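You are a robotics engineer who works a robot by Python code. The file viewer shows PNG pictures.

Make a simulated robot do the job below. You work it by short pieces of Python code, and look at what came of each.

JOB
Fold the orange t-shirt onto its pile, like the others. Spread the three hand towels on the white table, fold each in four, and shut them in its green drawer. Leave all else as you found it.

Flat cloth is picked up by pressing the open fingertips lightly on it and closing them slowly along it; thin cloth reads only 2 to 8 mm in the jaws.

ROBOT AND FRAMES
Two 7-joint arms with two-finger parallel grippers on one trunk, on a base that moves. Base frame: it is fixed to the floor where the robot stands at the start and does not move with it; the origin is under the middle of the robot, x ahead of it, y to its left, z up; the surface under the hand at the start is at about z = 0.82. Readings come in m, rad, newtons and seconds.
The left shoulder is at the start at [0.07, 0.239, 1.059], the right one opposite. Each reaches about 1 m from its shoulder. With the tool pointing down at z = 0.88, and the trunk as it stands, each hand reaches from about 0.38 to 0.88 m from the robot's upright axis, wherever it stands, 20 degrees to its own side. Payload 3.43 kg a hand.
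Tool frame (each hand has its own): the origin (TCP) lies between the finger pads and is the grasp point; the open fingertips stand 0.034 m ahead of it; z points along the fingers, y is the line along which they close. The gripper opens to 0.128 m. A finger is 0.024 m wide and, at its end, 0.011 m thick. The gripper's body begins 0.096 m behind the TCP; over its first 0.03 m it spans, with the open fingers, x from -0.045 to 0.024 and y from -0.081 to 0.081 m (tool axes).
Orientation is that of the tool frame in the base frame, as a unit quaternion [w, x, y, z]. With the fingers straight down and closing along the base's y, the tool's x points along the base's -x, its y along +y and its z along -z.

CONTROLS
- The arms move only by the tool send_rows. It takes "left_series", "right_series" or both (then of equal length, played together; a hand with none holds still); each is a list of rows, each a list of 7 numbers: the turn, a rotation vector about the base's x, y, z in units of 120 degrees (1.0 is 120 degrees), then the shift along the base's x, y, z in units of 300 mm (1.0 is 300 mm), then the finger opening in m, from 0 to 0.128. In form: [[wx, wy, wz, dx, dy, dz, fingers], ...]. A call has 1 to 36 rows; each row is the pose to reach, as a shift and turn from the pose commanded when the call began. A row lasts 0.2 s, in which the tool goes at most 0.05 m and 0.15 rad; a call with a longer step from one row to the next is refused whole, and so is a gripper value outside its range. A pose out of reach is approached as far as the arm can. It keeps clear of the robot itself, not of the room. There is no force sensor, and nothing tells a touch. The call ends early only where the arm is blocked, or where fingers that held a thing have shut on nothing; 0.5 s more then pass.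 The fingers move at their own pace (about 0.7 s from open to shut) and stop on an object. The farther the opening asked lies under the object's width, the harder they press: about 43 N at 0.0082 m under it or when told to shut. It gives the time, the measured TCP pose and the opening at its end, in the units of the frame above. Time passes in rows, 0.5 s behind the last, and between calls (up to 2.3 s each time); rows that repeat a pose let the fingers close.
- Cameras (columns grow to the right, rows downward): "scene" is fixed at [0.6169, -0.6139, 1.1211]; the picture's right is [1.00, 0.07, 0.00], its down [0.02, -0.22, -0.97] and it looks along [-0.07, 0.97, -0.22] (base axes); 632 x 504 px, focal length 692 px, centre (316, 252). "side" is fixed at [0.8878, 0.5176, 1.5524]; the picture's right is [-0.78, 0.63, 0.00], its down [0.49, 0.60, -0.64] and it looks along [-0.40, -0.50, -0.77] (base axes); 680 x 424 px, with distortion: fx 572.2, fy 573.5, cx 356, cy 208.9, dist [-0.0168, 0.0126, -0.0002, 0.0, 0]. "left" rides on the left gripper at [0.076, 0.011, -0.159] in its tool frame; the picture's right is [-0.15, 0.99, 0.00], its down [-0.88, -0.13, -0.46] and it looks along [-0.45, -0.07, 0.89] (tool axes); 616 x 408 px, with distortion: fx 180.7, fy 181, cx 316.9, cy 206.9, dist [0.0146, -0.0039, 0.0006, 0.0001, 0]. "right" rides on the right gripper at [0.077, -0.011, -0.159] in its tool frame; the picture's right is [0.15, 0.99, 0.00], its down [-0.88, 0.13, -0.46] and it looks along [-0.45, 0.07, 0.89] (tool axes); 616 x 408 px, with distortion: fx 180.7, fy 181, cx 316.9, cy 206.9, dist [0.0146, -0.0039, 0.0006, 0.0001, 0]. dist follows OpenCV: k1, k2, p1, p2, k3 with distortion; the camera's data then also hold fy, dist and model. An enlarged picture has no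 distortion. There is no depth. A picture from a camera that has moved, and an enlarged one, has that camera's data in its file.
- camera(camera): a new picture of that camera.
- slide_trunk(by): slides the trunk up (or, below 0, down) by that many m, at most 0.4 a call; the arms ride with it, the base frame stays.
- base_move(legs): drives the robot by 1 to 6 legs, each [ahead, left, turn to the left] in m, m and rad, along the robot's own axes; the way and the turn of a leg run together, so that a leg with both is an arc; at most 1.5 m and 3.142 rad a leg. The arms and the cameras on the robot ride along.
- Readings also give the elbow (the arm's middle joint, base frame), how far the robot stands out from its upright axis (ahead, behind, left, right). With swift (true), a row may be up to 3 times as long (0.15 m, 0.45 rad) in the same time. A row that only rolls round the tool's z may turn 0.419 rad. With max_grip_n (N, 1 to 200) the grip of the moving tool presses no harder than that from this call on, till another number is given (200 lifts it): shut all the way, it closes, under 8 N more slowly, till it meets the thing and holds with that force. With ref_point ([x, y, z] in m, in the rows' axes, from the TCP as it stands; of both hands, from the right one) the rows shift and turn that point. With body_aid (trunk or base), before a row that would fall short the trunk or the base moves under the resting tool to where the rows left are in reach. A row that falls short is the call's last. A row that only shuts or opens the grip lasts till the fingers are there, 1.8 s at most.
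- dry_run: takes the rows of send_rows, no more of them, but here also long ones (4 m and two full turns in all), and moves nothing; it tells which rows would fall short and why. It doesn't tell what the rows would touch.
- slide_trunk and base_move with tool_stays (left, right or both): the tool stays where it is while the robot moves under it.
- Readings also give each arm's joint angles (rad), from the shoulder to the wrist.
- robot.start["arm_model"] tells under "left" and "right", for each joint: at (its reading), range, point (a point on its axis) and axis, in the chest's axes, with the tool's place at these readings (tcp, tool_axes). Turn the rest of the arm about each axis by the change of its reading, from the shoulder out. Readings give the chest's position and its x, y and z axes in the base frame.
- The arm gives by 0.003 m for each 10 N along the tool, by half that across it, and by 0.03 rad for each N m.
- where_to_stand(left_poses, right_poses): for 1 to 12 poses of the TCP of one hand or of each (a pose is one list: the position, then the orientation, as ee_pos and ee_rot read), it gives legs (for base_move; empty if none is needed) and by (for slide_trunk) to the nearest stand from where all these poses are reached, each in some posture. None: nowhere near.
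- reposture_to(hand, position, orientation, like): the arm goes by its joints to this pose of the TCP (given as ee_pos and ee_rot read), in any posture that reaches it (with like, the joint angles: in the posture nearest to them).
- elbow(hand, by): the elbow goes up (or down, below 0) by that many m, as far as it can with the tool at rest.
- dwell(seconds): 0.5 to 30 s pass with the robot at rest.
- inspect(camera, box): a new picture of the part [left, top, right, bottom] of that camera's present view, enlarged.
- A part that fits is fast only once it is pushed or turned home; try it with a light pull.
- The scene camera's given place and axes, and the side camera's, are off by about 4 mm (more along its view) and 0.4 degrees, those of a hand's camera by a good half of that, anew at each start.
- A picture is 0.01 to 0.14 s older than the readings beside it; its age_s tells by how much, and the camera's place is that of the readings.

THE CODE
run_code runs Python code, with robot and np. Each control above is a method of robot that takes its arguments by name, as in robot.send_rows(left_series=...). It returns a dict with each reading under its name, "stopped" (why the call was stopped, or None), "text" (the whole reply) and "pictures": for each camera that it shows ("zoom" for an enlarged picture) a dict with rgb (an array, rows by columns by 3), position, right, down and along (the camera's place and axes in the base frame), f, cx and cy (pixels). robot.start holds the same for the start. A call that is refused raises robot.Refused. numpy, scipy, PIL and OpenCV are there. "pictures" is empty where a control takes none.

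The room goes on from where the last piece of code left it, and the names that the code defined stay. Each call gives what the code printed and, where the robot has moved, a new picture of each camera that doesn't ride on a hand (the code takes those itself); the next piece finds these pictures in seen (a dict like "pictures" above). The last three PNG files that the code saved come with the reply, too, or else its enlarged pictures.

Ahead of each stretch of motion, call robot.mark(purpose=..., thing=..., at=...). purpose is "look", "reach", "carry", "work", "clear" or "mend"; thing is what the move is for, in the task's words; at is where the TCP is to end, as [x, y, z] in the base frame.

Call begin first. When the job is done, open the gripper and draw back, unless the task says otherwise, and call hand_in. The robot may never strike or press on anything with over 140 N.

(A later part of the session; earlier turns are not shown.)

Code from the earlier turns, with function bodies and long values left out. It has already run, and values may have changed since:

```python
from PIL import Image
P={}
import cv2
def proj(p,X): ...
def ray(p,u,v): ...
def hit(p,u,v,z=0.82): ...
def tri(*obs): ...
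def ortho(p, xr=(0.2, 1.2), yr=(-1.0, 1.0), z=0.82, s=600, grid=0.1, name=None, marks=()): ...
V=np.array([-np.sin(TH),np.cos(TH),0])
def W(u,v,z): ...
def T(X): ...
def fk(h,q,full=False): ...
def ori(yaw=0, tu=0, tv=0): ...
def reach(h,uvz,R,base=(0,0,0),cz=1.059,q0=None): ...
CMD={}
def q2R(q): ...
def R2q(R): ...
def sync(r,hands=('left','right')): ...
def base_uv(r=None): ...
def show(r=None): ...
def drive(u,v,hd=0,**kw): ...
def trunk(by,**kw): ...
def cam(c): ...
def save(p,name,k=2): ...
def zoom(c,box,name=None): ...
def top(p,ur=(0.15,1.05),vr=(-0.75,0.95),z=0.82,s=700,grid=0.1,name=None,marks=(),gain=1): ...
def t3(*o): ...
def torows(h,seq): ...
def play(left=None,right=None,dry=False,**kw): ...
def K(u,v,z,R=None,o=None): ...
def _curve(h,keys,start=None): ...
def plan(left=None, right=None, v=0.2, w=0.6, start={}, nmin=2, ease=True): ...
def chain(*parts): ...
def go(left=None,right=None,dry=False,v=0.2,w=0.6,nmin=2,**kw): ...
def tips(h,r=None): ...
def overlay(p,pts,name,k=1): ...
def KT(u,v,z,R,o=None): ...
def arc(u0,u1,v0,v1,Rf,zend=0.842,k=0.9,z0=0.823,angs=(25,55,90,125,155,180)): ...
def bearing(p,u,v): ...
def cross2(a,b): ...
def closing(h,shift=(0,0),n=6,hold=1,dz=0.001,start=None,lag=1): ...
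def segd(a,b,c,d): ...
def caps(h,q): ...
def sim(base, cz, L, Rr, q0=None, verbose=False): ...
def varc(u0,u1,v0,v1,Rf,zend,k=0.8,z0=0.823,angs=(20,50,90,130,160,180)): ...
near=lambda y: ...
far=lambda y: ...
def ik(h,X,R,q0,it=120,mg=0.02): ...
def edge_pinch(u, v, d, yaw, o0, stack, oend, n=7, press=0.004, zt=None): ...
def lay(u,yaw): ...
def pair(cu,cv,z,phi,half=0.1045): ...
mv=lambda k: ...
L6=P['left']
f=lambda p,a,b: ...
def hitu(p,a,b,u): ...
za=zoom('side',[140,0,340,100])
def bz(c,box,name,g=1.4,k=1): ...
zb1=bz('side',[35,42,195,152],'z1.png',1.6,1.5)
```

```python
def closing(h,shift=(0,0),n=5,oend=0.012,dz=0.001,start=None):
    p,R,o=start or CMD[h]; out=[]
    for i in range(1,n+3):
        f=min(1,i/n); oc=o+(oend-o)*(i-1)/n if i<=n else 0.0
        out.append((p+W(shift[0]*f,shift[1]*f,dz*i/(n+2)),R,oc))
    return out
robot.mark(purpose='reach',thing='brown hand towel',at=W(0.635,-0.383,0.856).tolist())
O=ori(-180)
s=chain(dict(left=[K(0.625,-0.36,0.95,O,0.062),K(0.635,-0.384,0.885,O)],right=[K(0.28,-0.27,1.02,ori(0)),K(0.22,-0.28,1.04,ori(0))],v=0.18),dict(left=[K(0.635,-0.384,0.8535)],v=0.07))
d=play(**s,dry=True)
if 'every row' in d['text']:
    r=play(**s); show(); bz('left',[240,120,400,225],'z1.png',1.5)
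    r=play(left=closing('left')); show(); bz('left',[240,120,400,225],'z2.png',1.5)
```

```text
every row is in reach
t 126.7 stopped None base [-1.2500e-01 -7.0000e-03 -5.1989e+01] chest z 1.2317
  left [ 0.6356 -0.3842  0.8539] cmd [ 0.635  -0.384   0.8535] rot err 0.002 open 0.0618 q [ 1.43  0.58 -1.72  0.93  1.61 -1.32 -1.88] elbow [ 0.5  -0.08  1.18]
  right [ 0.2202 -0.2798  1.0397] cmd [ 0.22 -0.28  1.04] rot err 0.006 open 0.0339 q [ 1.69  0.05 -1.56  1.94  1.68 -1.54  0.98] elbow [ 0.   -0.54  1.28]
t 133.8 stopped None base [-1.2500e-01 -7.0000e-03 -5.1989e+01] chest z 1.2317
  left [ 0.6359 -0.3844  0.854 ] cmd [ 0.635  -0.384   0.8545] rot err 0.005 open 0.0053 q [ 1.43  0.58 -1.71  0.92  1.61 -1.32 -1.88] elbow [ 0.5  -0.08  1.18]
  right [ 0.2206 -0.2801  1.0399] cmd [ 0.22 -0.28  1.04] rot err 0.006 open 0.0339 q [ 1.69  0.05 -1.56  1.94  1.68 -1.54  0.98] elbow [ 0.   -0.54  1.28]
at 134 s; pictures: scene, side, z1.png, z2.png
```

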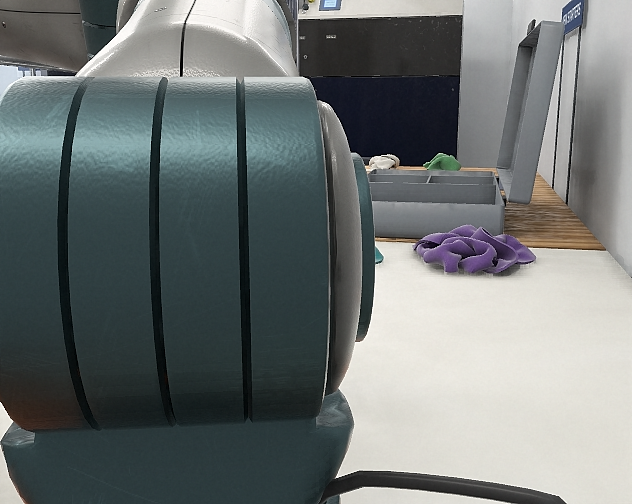

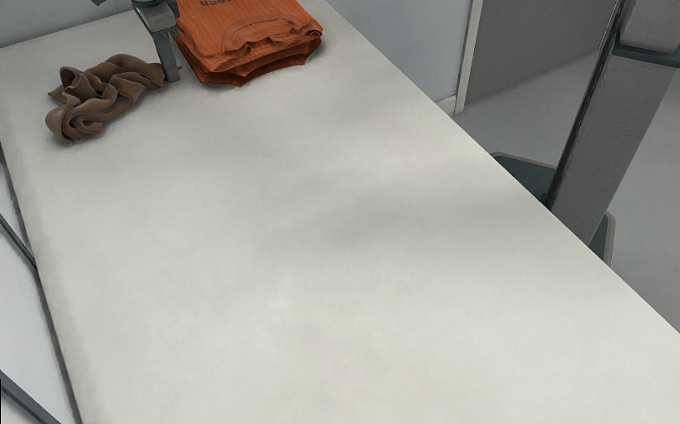

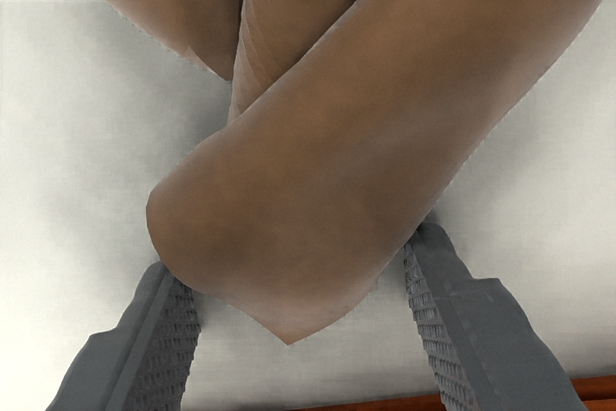

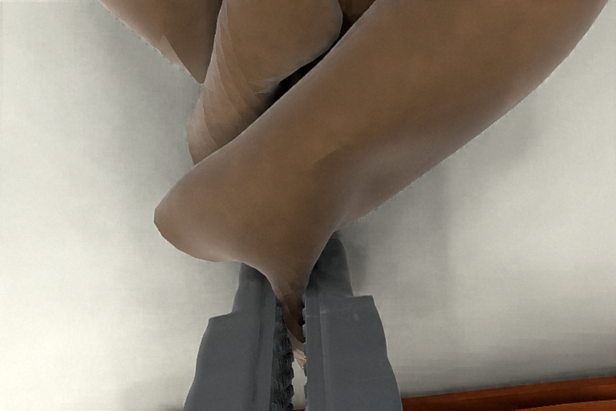

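```python
robot.mark(purpose='work',thing='brown hand towel',at=W(0.58,0.04,1.45).tolist())
kl=[KT(0.665,-0.35,0.93,O),KT(0.68,-0.24,1.08,O),KT(0.64,-0.08,1.19,ori(-180,5)),KT(0.58,0.04,1.25,ori(-180,15))]
d=go(left=kl,dry=True)
if 'every row' in d['text']:
    r=go(left=kl,v=0.2); show()
    if r['left_opening']>0.002:
        r=drive(-0.12,0.02,-8,tool_stays='left'); show()
        r=trunk(0.17); show()
```

```text
left hand would fall short: row 17, 18 (row 17: joint 1, 6 at its end (1 is at the shoulder); short by 0.005 m and 0.0 rad; another posture of the arm reaches the last pose; with body_aid the robot looks for a place from which the rows are in reach)
at 134 s; pictures: scene, side
```

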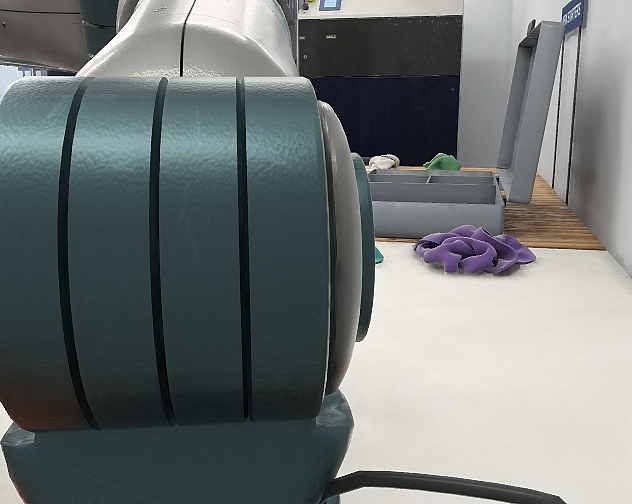

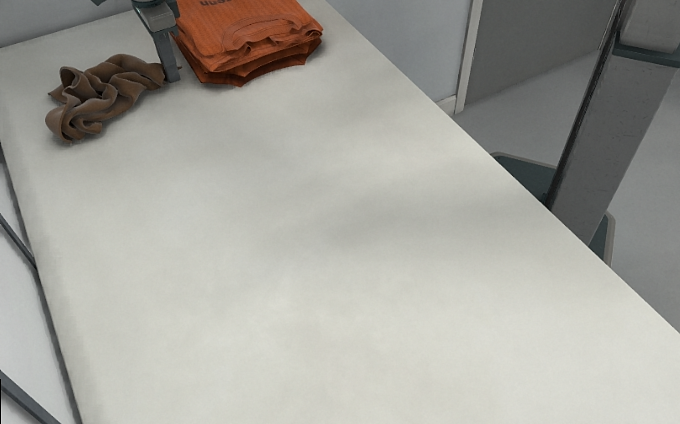

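```python
kl=[KT(0.665,-0.35,0.93,O),KT(0.68,-0.24,1.06,O),KT(0.66,-0.11,1.15,ori(-180,8)),KT(0.62,0.0,1.2,ori(-180,20))]
d=go(left=kl,dry=True)
if 'every row' in d['text']:
    r=go(left=kl,v=0.2); show()
    if r['left_opening']>0.002:
        r=drive(-0.12,0.02,-8,tool_stays='left'); show()
        r=trunk(0.2); show()
```

```text
every row is in reach
t 137.6 stopped None base [-1.2500e-01 -7.0000e-03 -5.1989e+01] chest z 1.2302
  left [ 6.0920e-01 -3.0000e-04  1.2314e+00] cmd [0.6084 0.     1.2319] rot err 0.006 open 0.0053 q [ 2.33  1.44 -1.73  1.98  1.53 -2.02 -1.79] elbow [0.48 0.29 1.29]
  right [ 0.2215 -0.2804  1.0395] cmd [ 0.22 -0.28  1.04] rot err 0.003 open 0.0339 q [ 1.69  0.05 -1.56  1.94  1.68 -1.55  0.98] elbow [ 0.   -0.54  1.28]
t 144.5 stopped None base [-0.117  0.018 -8.329] chest z 1.2304
  left [ 0.6085 -0.0052  1.231 ] cmd [ 0.6085 -0.0052  1.231 ] rot err 0.000 open 0.0053 q [ 2.    0.33 -1.66  1.39  1.63 -1.56 -1.96] elbow [0.38 0.3  1.4 ]
  right [0.319  0.0598 1.0397] cmd [0.319  0.0598 1.0397] rot err 0.000 open 0.0339 q [ 1.69  0.04 -1.56  1.94  1.68 -1.55  0.98] elbow [ 0.34 -0.28  1.28]
t 147.8 stopped None base [-0.117  0.018 -8.329] chest z 1.4299
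  left [ 0.6093 -0.0049  1.4299] cmd [ 0.6093 -0.0049  1.4299] rot err 0.000 open 0.0053 q [ 2.    0.33 -1.66  1.39  1.63 -1.56 -1.96] elbow [0.38 0.3  1.6 ]
  right [0.3196 0.0594 1.2391] cmd [0.3196 0.0594 1.2391] rot err 0.000 open 0.0339 q [ 1.69  0.05 -1.56  1.94  1.68 -1.55  0.98] elbow [ 0.34 -0.28  1.48]
at 148 s; pictures: scene, side
```

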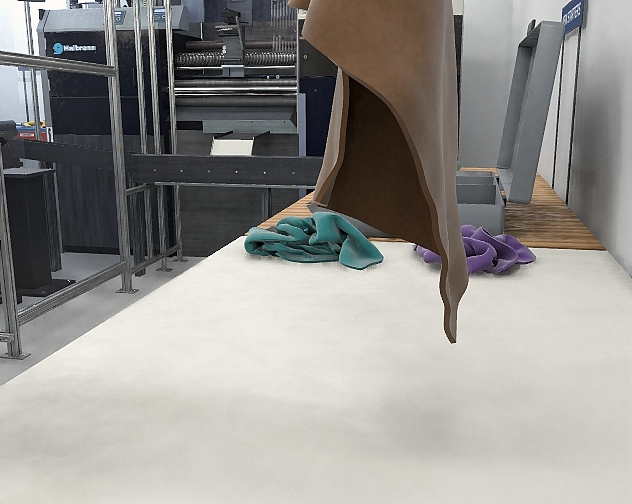

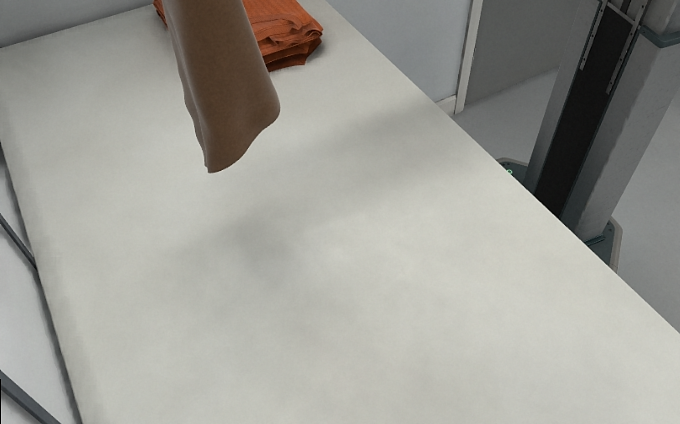

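```python
sc=cam('scene'); sd=cam('side'); print('lowest',t3((sc,454,342),(sd,209,172)))
zs=bz('scene',[240,0,520,250],'z1.png',1.4,1.3)
save(cam('right'),'r.png',1.5); bz('left',[200,80,440,260],'l.png',1.5)
```

```text
lowest (array([0.6921, 0.0136, 0.927 ]), [0.003, 0.003])
at 153 s; pictures: z1.png, r.png, l.png
```

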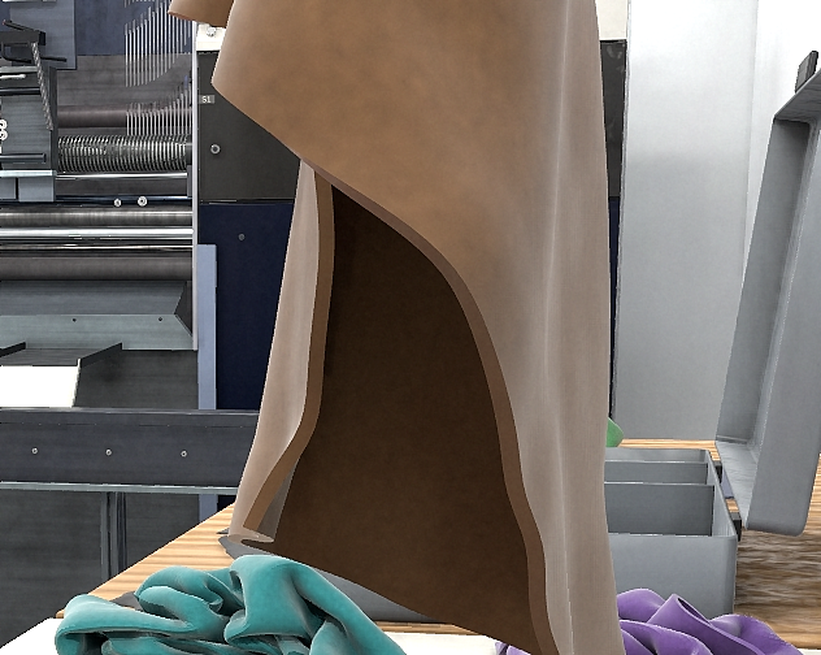

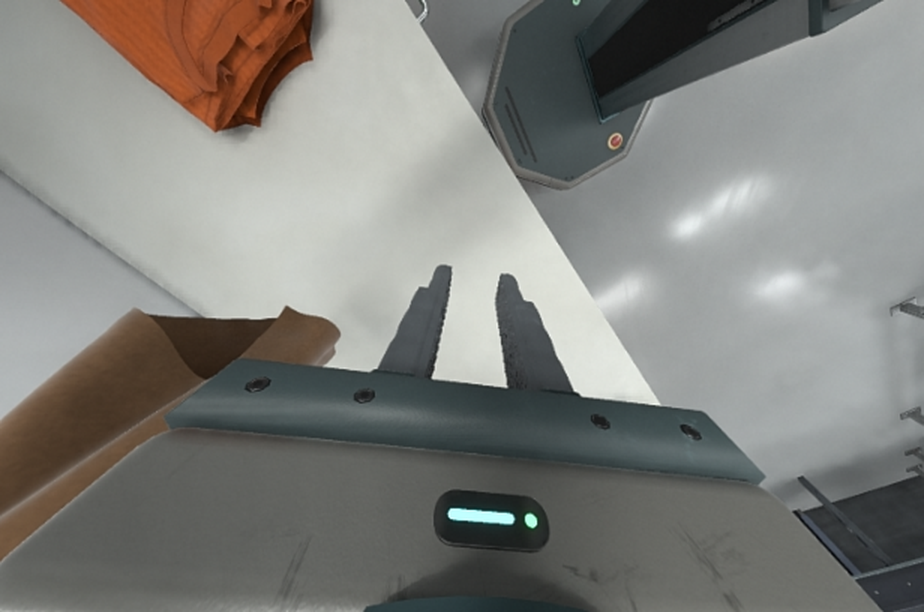

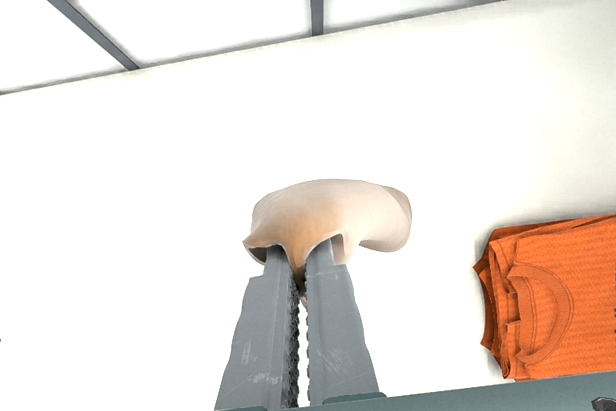

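```python
robot.mark(purpose='reach',thing='brown hand towel',at=W(0.55,-0.02,1.18).tolist())
kr=[KT(0.44,-0.04,1.19,ori(0,70),0.05)]
d=go(right=kr,dry=True)
if 'every row' in d['text']:
    r=go(right=kr,v=0.2); show()
R7=cam('right'); Image.fromarray(np.clip(cv2.resize(R7['rgb'],None,fx=2,fy=2,interpolation=cv2.INTER_CUBIC)[::-1,::-1]*1.4,0,255).astype('uint8')).save('r.png')
zs=bz('scene',[240,0,400,130],'z1.png',1.4)
```

```text
every row is in reach
t 156.4 stopped None base [-0.117  0.018 -8.329] chest z 1.4301
  left [ 0.6087 -0.0052  1.4308] cmd [ 0.6093 -0.0049  1.4299] rot err 0.003 open 0.0053 q [ 2.    0.33 -1.66  1.39  1.63 -1.56 -1.96] elbow [0.38 0.3  1.6 ]
  right [ 0.407  -0.0394  1.2021] cmd [ 0.4081 -0.04    1.2016] rot err 0.004 open 0.0509 q [ 1.49  0.15 -2.02  2.38  0.12 -2.    2.05] elbow [ 0.33 -0.33  1.38]
at 157 s; pictures: scene, side, r.png, z1.png
```

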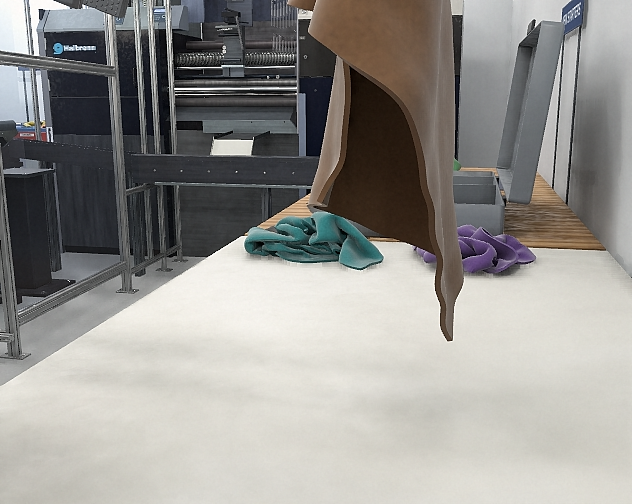

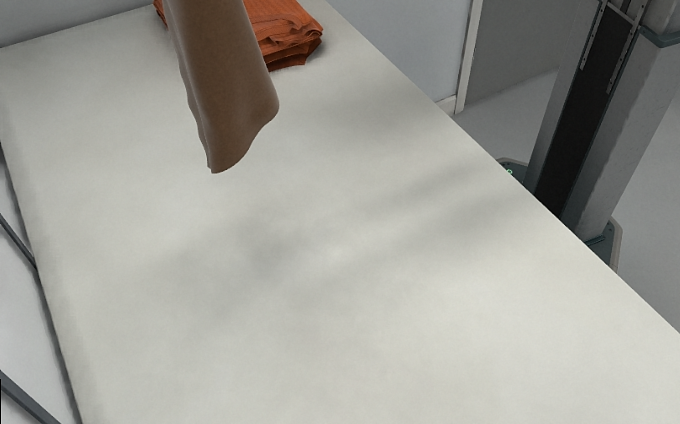

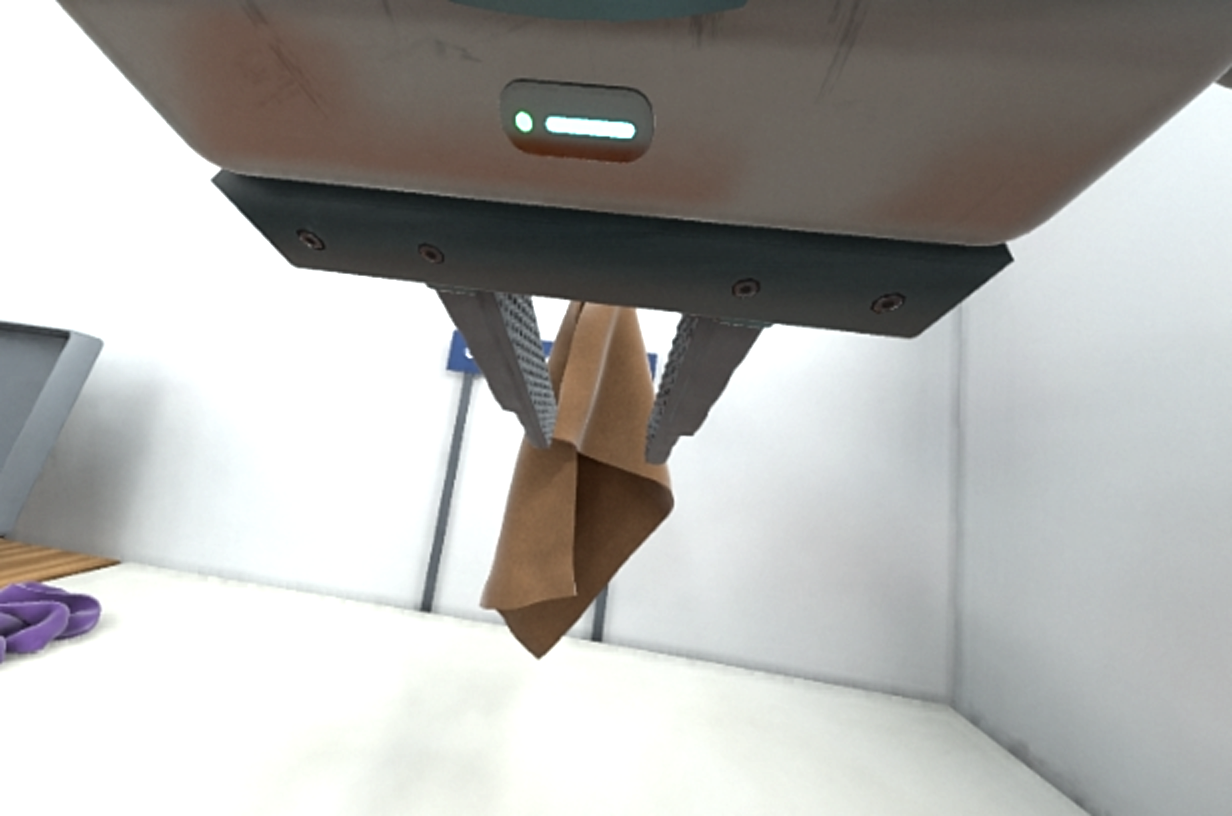

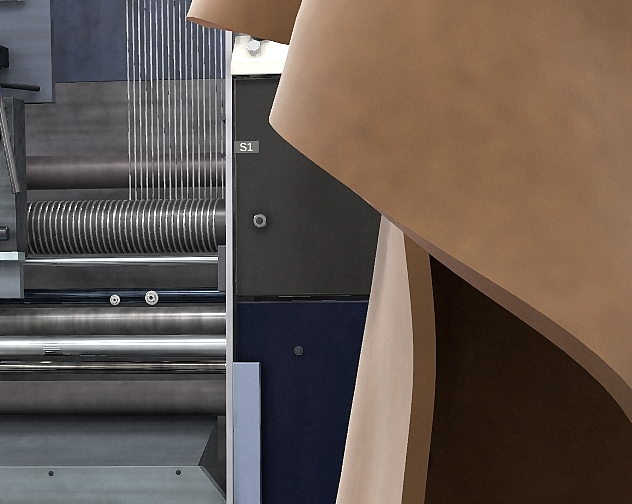

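```python
def rotp(z):
    z=dict(z); h,w=z['rgb'].shape[:2]; z['rgb']=np.ascontiguousarray(z['rgb'][::-1,::-1]); z['right']=-np.array(z['right']); z['down']=-np.array(z['down']); z['cx']=w-1-z['cx']; z['cy']=h-1-z['cy']; return z
def scl(z,k):
    z=dict(z); z['rgb']=cv2.resize(z['rgb'],None,fx=k,fy=k,interpolation=cv2.INTER_CUBIC); z['f']=z['f']*k
    if 'fy' in z: z['fy']=z['fy']*k
    z['cx']=(z['cx']+.5)*k-.5; z['cy']=(z['cy']+.5)*k-.5; return z
def look(c,X,rad,name,g=1.3,k=1.4,rot=False):
    # enlarged picture round the table point X (u,v,z), rad m to each side; returns the camera of the saved picture
    p=cam(c); Xw=W(*X); u,v=proj(p,Xw); d=(Xw-p['position'])@p['along']; h,w=p['rgb'].shape[:2]
    ry=max(rad*p['f']/d,h/12); rx=ry*w/h; rx=min(rx,w/2); ry=min(ry,h/2)
    u=np.clip(u,rx,w-rx); v=np.clip(v,ry,h-ry)
    z=zoom(c,[u-rx,v-ry,u+rx,v+ry])
    if rot: z=rotp(z)
    z=scl(z,k); Image.fromarray(np.clip(z['rgb']*float(g),0,255).astype('uint8')).save(name); return z
zr=look('right',(0.56,0,1.2),0.09,'z1.png',1.6,rot=True)
zl=look('left',(0.58,0,1.2),0.12,'z2.png',1.1)
sc=cam('scene'); R7r=scl(rotp(R7),2)
print('D',t3((sc,312,205),(R7r,575,594)),'C',t3((sc,449,341),(R7r,539,659)),'fold',t3((sc,308,31),(R7r,665,487)),'tip',t3((sc,287,4),(R7r,578,450)))
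```

```text
D (array([ 0.5894, -0.031 ,  1.0427]), [0.002, 0.002]) C (array([0.6908, 0.0069, 0.9288]), [0.0008, 0.0008]) fold (array([ 0.6024, -0.105 ,  1.1545]), [0.0021, 0.0021]) tip (array([ 0.5675, -0.0171,  1.1801]), [0.0026, 0.0026])
at 157 s; pictures: z1.png, z2.png
```

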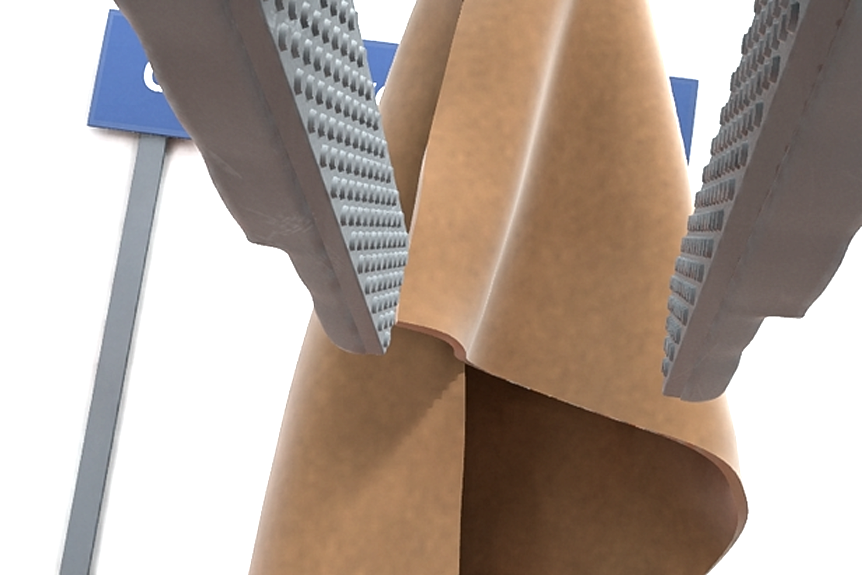

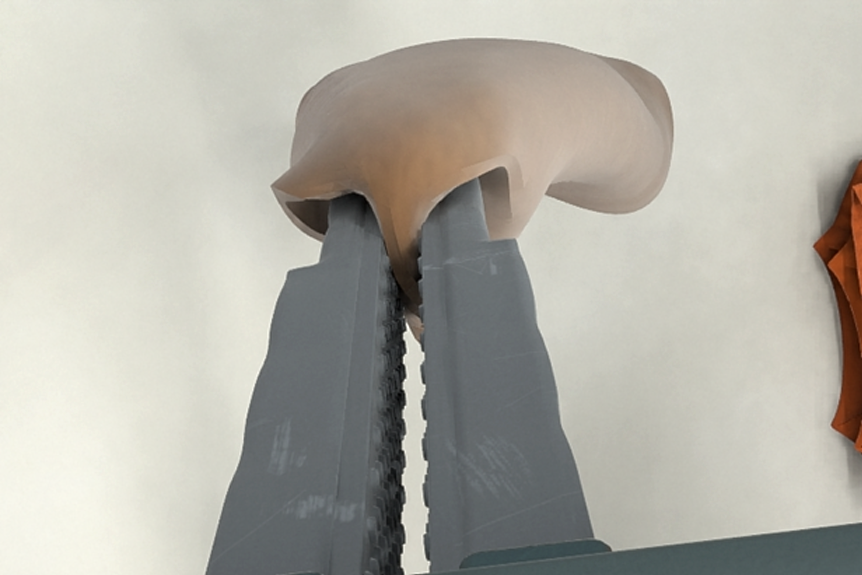

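```python
OG=ori(0,72)
kr=[KT(0.54,-0.011,1.198,OG,0.05),KT(0.593,-0.011,1.196,OG)]
d=go(right=kr,dry=True)
if 'every row' in d['text']:
    r=go(right=kr,v=0.12); show()
    zr=look('right',(0.585,-0.01,1.195),0.06,'z1.png',1.6,k=1,rot=True); bz('scene',[220,0,380,130],'z2.png',1.4)
```

```text
every row is in reach
t 158.6 stopped None base [-0.117  0.018 -8.329] chest z 1.4296
  left [ 0.6087 -0.0051  1.4307] cmd [ 0.6093 -0.0049  1.4299] rot err 0.003 open 0.0053 q [ 2.    0.33 -1.66  1.39  1.63 -1.56 -1.95] elbow [0.38 0.3  1.6 ]
  right [ 0.56   -0.0104  1.2072] cmd [ 0.5607 -0.011   1.2065] rot err 0.003 open 0.0509 q [ 1.55  0.15 -1.97  1.95  0.16 -1.56  1.95] elbow [ 0.33 -0.32  1.41]
at 159 s; pictures: scene, side, z1.png, z2.png
```

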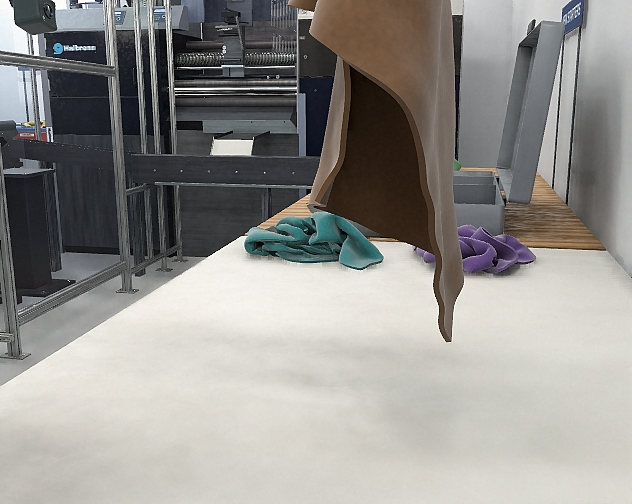

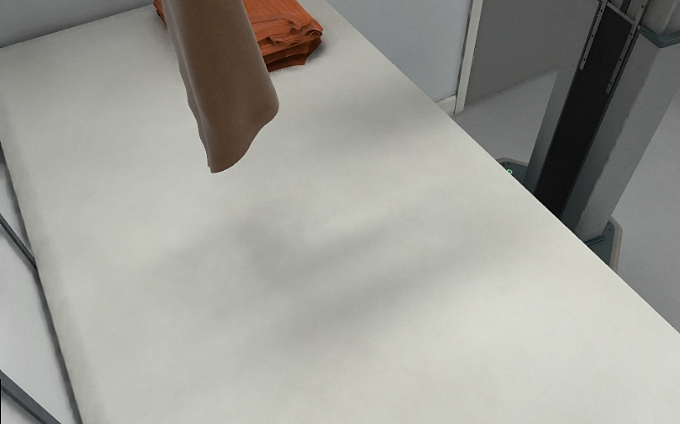

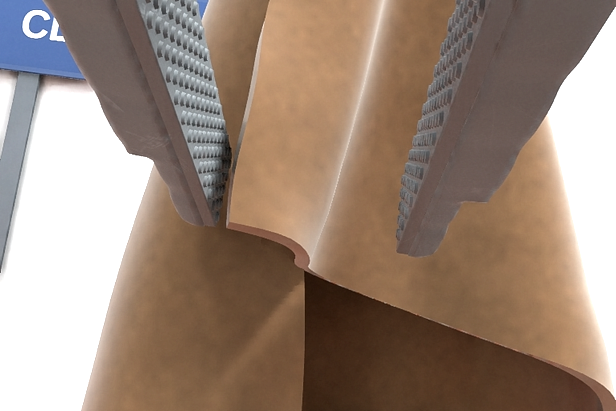

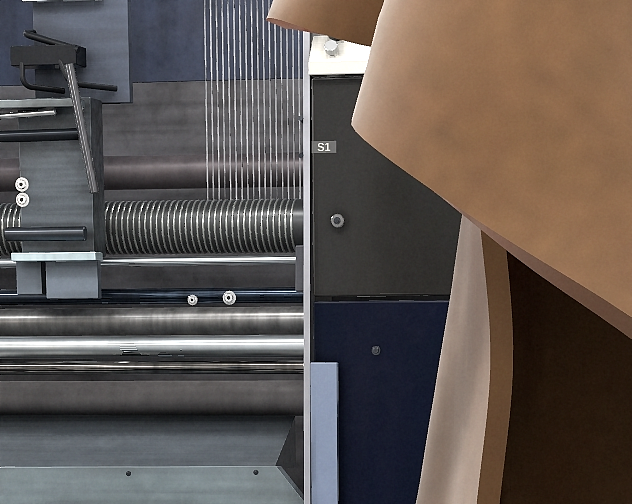

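```python
zs=zoom('scene',[220,0,380,130])
print('ridge',t3((zr,308,268),(zs,268,20)),t3((zr,308,268),(R7r,578,450)),'B',t3((zr,229,230),(R7r,555,437)))
print([T(x) for x in tips('right')])
overlay(zr,tips('right'),'z1.png')
```

```text
ridge (array([ 0.5672, -0.0143,  1.1799]), [0.0024, 0.0024]) (array([ 0.6124, -0.0123,  1.1762]), [0.0004, 0.0004]) B (array([ 0.4838, -0.0065,  1.1852]), [0.0015, 0.0015])
[array([ 0.596 , -0.0358,  1.208 ]), array([ 0.596 , -0.0468,  1.208 ]), array([ 0.5885, -0.0358,  1.1852]), array([ 0.5885, -0.0468,  1.1852]), array([0.5961, 0.0151, 1.208 ]), array([0.5961, 0.0261, 1.208 ]), array([0.5886, 0.0151, 1.1852]), array([0.5886, 0.0261, 1.1852])]
at 159 s; pictures: z1.png
```

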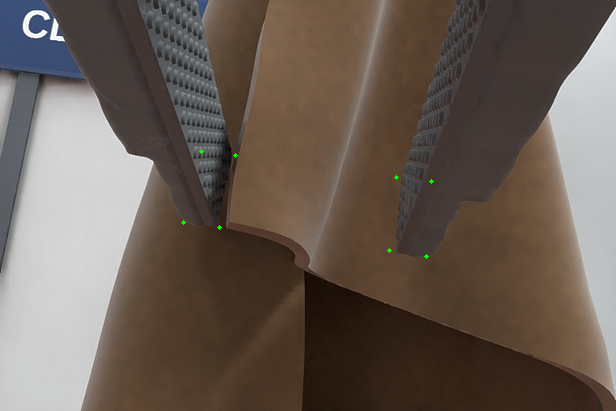

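```python
def shut(h,n=3):
    p,R,o=CMD[h]; return [(p,R,0.0)]
r=play(right=shut('right')); show()
zr=look('right',(0.585,-0.01,1.195),0.06,'z1.png',1.6,k=1,rot=True)
```

```text
t 159.8 stopped None base [-0.117  0.018 -8.329] chest z 1.4296
  left [ 0.6088 -0.0052  1.4308] cmd [ 0.6093 -0.0049  1.4299] rot err 0.003 open 0.0053 q [ 2.    0.33 -1.66  1.39  1.63 -1.56 -1.96] elbow [0.38 0.3  1.6 ]
  right [ 0.5601 -0.0104  1.207 ] cmd [ 0.5607 -0.011   1.2065] rot err 0.004 open 0.003 q [ 1.55  0.15 -1.97  1.94  0.16 -1.56  1.95] elbow [ 0.33 -0.32  1.41]
at 161 s; pictures: scene, side, z1.png
```

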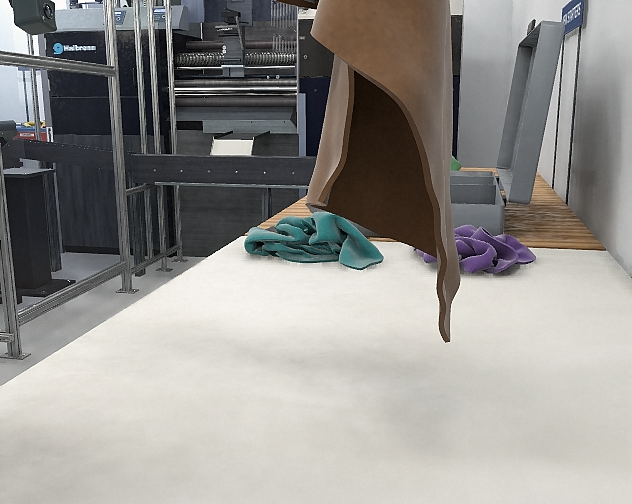

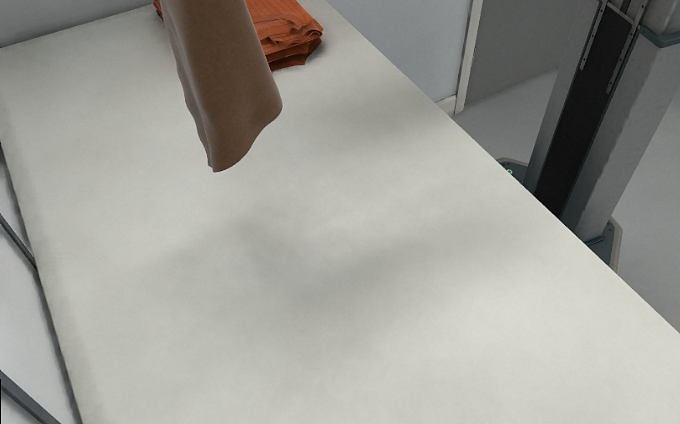

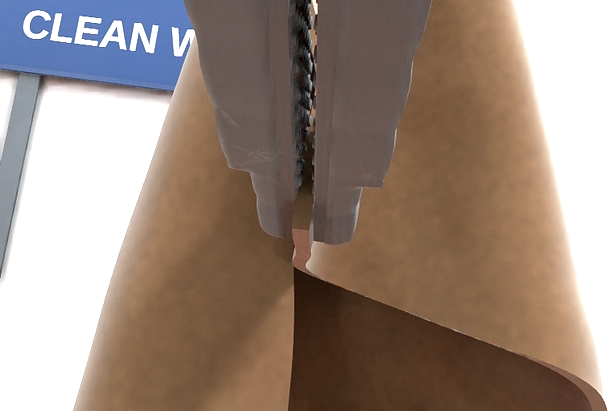

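```python
robot.mark(purpose='work',thing='brown hand towel',at=W(0.64,-0.055,1.3).tolist())
kl=[];kr=[]
for a,cu,cv,cz,tl,tr in [(25,0.615,-0.02,1.295,24,66),(55,0.63,-0.04,1.285,30,58),(90,0.64,-0.055,1.275,38,48)]:
    h=0.103; sv,cs=np.sin(np.radians(a)),np.cos(np.radians(a))
    kl.append(KT(cu+0.014*cs,cv+h*sv,cz+h*cs,ori(-180,tl))); kr.append(KT(cu-0.014*cs,cv-h*sv,cz-h*cs,ori(0,tr)))
print(sim(base_uv(),1.43,kl,kr)[0])
d=go(left=kl,right=kr,dry=True)
if 'every row' in d['text']:
    r=go(left=kl,right=kr,v=0.12); show()
Image.fromarray(np.clip(scl(rotp(cam('right')),1.5)['rgb']*1.4,0,255).astype('uint8')).save('r.png'); save(cam('left'),'l.png',1.5)
```

```text
{'err': 0.0, 'gap': 0.016, 'chest': 0.285, 'vmin': -0.507, 'umax': 0.656, 'q4lo': 1.472, 'q4hi': 1.957, 'q6': 1.509, 'q7': 1.936}
every row is in reach
t 163.9 stopped None base [-0.117  0.018 -8.329] chest z 1.4312
  left [0.6182 0.0486 1.3028] cmd [0.6191 0.048  1.3018] rot err 0.004 open 0.0053 q [ 1.86  0.52 -1.81  1.83  1.11 -1.36 -1.6 ] elbow [0.38 0.37 1.54]
  right [ 0.6135 -0.1575  1.298 ] cmd [ 0.6147 -0.158   1.2978] rot err 0.003 open 0.003 q [ 1.86  0.46 -1.9   1.84  0.9  -1.1   1.49] elbow [ 0.27 -0.44  1.54]
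at 165 s; pictures: scene, side, r.png, l.png
```

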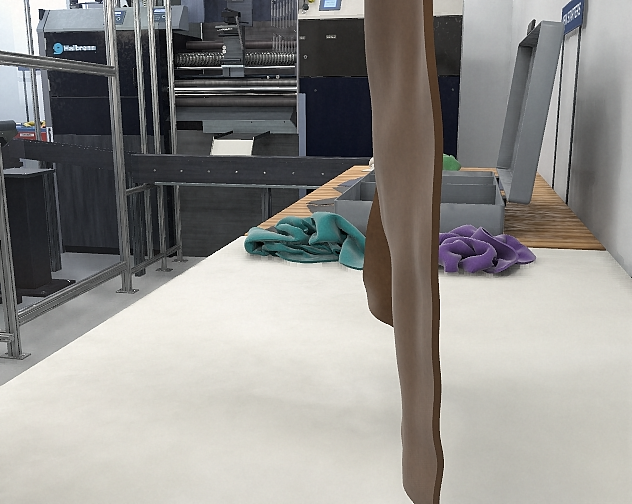

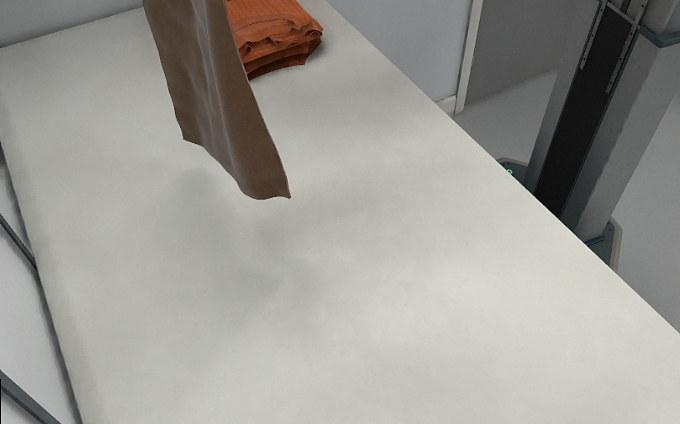

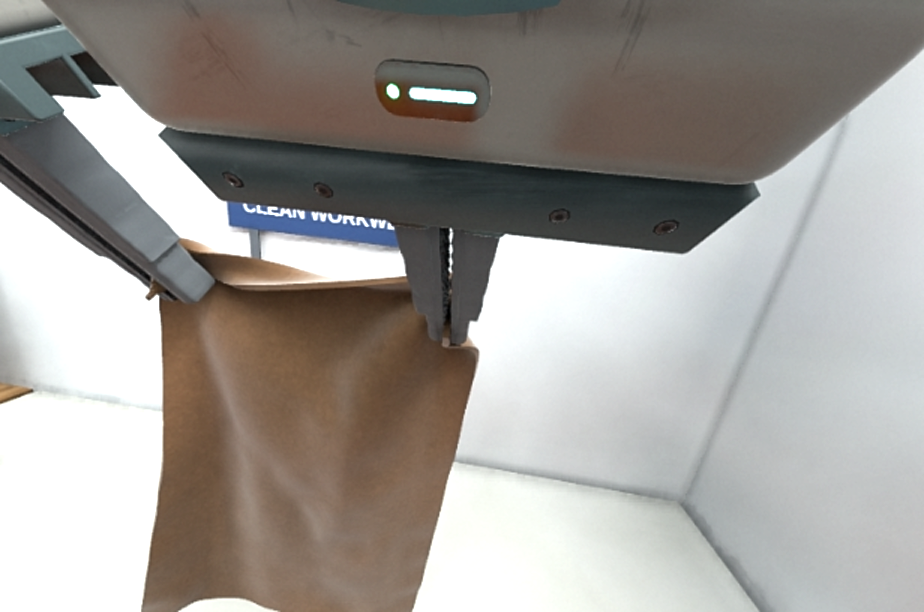

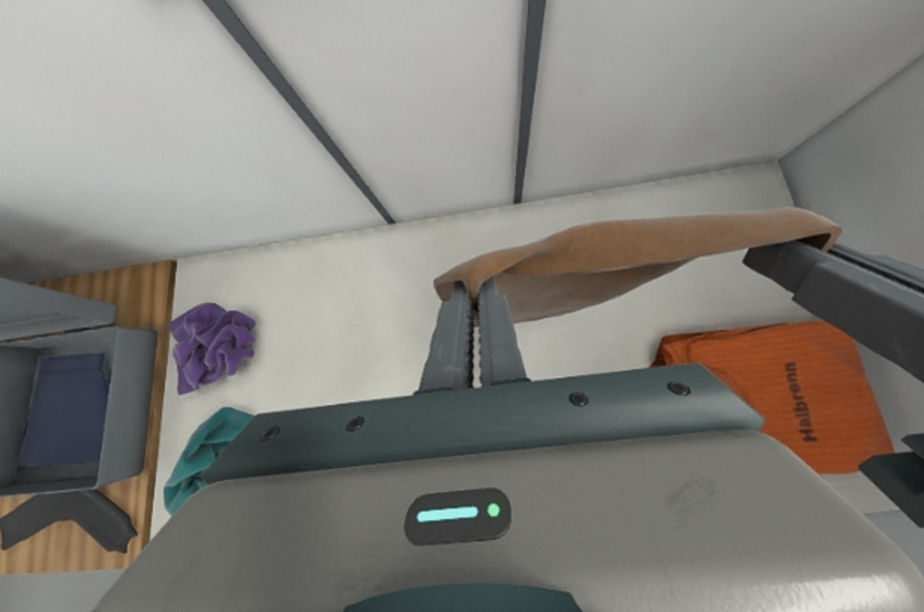

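```python
sd=cam('side'); sc=cam('scene'); Rr_=scl(rotp(P['right']),1.5)
print('left bottom',t3((sd,290,198),(sc,394,326)))
o,d=ray(sd,184,139)
for zz in (0.86,0.88,0.9): print(T(hit(sd,184,139,zz)))
def hitv(p,a,b,v):
    o,d=ray(p,a,b); return T(o+d*(v-o@V)/(d@V))
print([hitu(Rr_,*q,0.655) for q in [(160,295),(478,350),(143,610),(412,610)]])
```

```text
left bottom (array([0.6208, 0.1113, 0.9082]), [0.0178, 0.0178])
[ 0.684  -0.1512  0.86  ]
[ 0.6876 -0.1285  0.88  ]
[ 0.6912 -0.1057  0.9   ]
[array([0.655 , 0.1019, 1.2614]), array([ 0.655 , -0.1839,  1.2516]), array([0.655 , 0.2033, 0.8154]), array([ 0.655 , -0.1531,  0.924 ])]
at 168 s; pictures: none, as the robot has not moved
```

```python
pts=[(0.72,1.275,42),(0.79,1.262,45),(0.775,1.225,45),(0.70,1.165,45),(0.585,1.06,45),(0.46,0.94,45),(0.375,0.862,42),(0.335,0.836,40)]
vc=-0.045
kl=[KT(u,vc+0.103,z,ori(-180,t)) for u,z,t in pts]; kr=[KT(u,vc-0.103,z,ori(0,t)) for u,z,t in pts]
print(sim(base_uv(),1.43,kl,kr)[0])
d=go(left=kl,right=kr,dry=True)
```

```text
{'err': 0.0, 'gap': 0.018, 'chest': 0.191, 'vmin': -0.503, 'umax': 0.805, 'q4lo': 1.082, 'q4hi': 2.067, 'q6': 1.66, 'q7': 2.09}
every row is in reach
at 168 s; pictures: scene, side
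```

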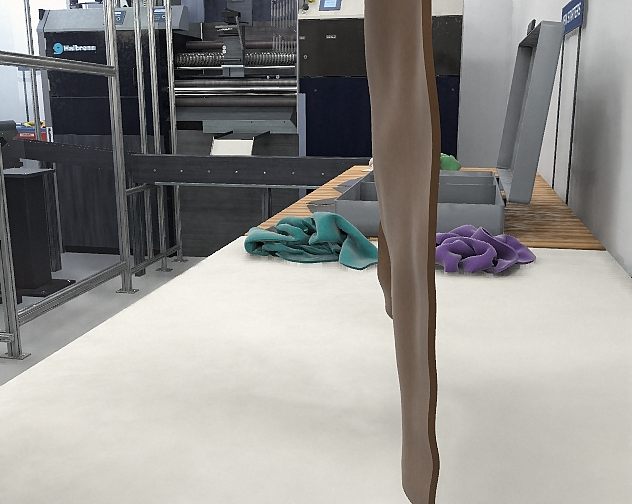

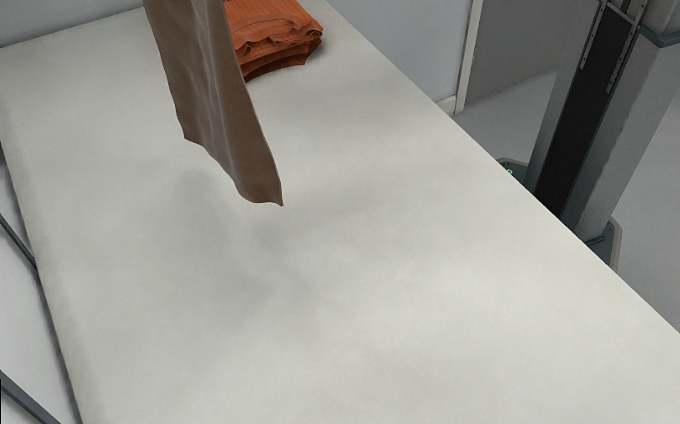

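```python
pts=[(0.73,1.275,42),(0.82,1.262,45),(0.80,1.232,45),(0.715,1.18,45),(0.59,1.075,45),(0.46,0.945,45),(0.375,0.865,42),(0.335,0.836,40)]
kl=[KT(u,vc+0.103,z,ori(-180,t)) for u,z,t in pts]; kr=[KT(u,vc-0.103,z,ori(0,t)) for u,z,t in pts]
s=chain(dict(left=kl[:2],right=kr[:2],v=0.15),dict(left=kl[2:],right=kr[2:],v=0.16))
d=play(**s,dry=True)
if 'every row' in d['text']:
    r=play(**s); show()
top(cam('side'),name='o1.png',vr=(-0.35,0.35),ur=(0.2,0.95),s=1000,z=0.824,gain=1.3)
look('right',(0.335,vc-0.1,0.83),0.07,'z1.png',1.5,k=1,rot=True); look('left',(0.335,vc+0.1,0.83),0.07,'z2.png',1.5,k=1)
```

```text
every row is in reach
t 174.7 stopped None base [-0.117  0.018 -8.329] chest z 1.4301
  left [0.3114 0.0588 0.8634] cmd [0.3131 0.058  0.862 ] rot err 0.004 open 0.0053 q [ 0.97  0.34 -2.21  2.05  0.08 -1.69 -0.85] elbow [0.33 0.32 1.18]
  right [ 0.3121 -0.1478  0.8624] cmd [ 0.3131 -0.148   0.862 ] rot err 0.002 open 0.003 q [ 0.98  0.48 -2.16  2.04 -0.06 -1.41  1.98] elbow [ 0.2  -0.45  1.2 ]
at 175 s; pictures: scene, side, o1.png, z1.png, z2.png
```

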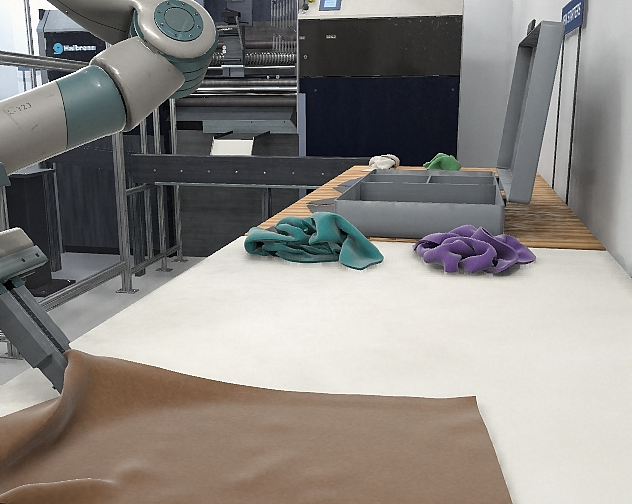

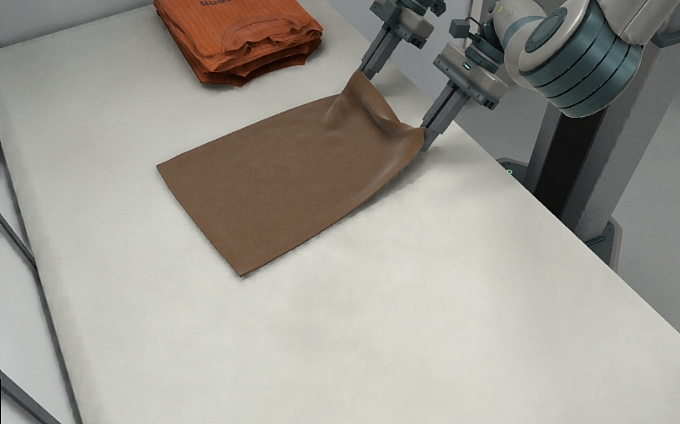

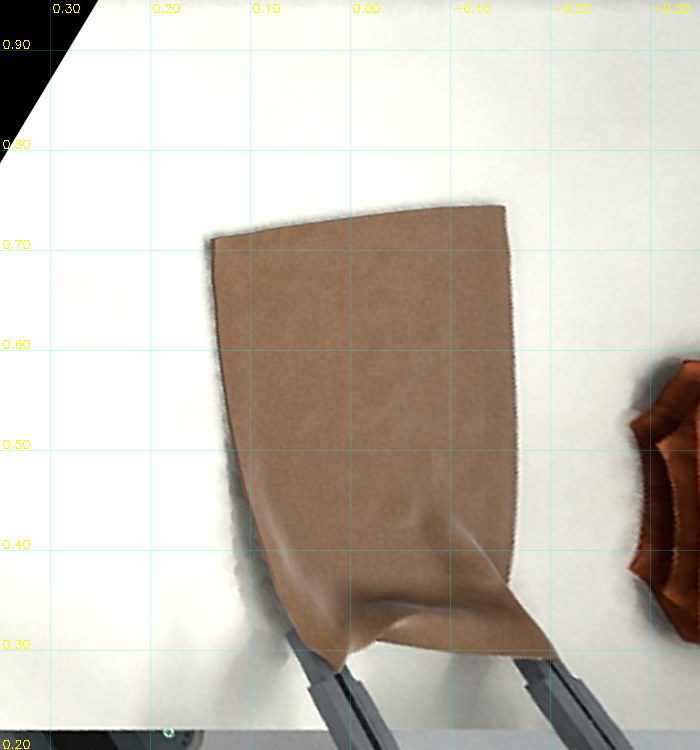

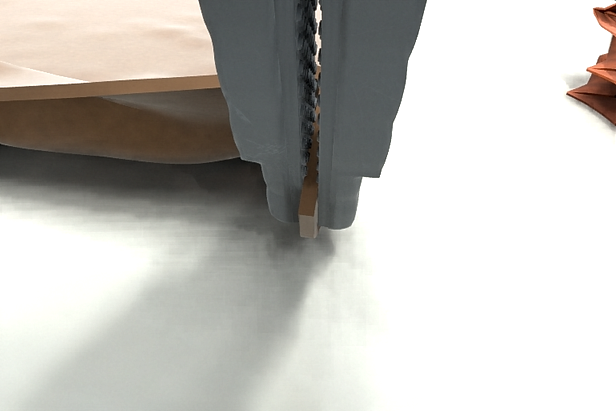

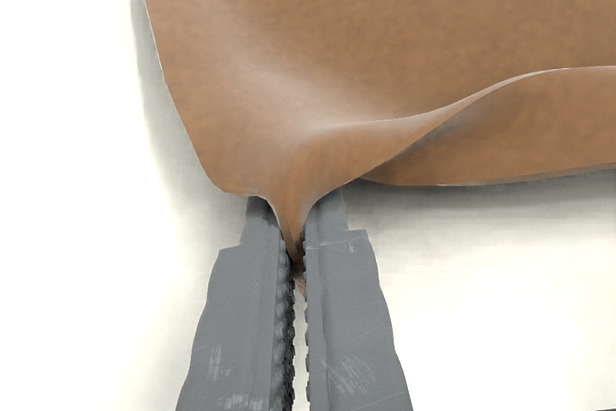

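```python
r=go(left=[KT(0.318,0.098,0.835,ori(-180,40))],right=[KT(0.322,-0.134,0.836,ori(0,40))],v=0.06); show()
top(cam('side'),name='o2.png',vr=(-0.3,0.25),ur=(0.2,0.8),s=900,z=0.824,gain=1.2)
robot.mark(purpose='clear',thing='brown hand towel',at=W(0.26,0.0,0.95).tolist())
s=chain(dict(left=[KT(0.314,0.098,0.835,ori(-180,40),0.025)],right=[KT(0.318,-0.136,0.836,ori(0,40),0.025)],nmin=2,ease=False),
        dict(left=[KT(0.275,0.108,0.85,ori(-180,38),0.03),KT(0.27,0.13,0.96,ori(-180,15),0.05)],right=[KT(0.28,-0.15,0.85,ori(0,38),0.03),KT(0.28,-0.15,0.96,ori(0,15),0.05)],v=0.13))
d=play(**s,dry=True)
if 'every row' in d['text']:
    r=play(**s); show()
top(cam('side'),name='o1.png',vr=(-0.3,0.25),ur=(0.2,0.8),s=1100,z=0.824,gain=1.2)
```

```text
t 176.4 stopped None base [-0.117  0.018 -8.329] chest z 1.4301
  left [0.294  0.0968 0.8635] cmd [0.2961 0.098  0.861 ] rot err 0.008 open 0.0043 q [ 0.92  0.44 -2.22  2.12 -0.02 -1.7  -0.88] elbow [0.31 0.36 1.18]
  right [ 0.2979 -0.1308  0.8631] cmd [ 0.3001 -0.134   0.862 ] rot err 0.006 open 0.0034 q [ 0.96  0.45 -2.16  2.06 -0.07 -1.45  1.98] elbow [ 0.2  -0.43  1.19]
every row is in reach
t 179.7 stopped None base [-0.117  0.018 -8.329] chest z 1.4305
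  left [0.2604 0.1311 0.9938] cmd [0.2612 0.13   0.9928] rot err 0.007 open 0.0483 q [ 1.16  0.65 -1.97  2.5   0.62 -1.61 -1.04] elbow [0.34 0.43 1.28]
  right [ 0.2695 -0.1492  0.9934] cmd [ 0.2712 -0.15    0.9928] rot err 0.003 open 0.0483 q [ 1.28  0.54 -1.99  2.35  0.72 -1.43  1.82] elbow [ 0.24 -0.47  1.31]
at 180 s; pictures: scene, side, o2.png, o1.png
```

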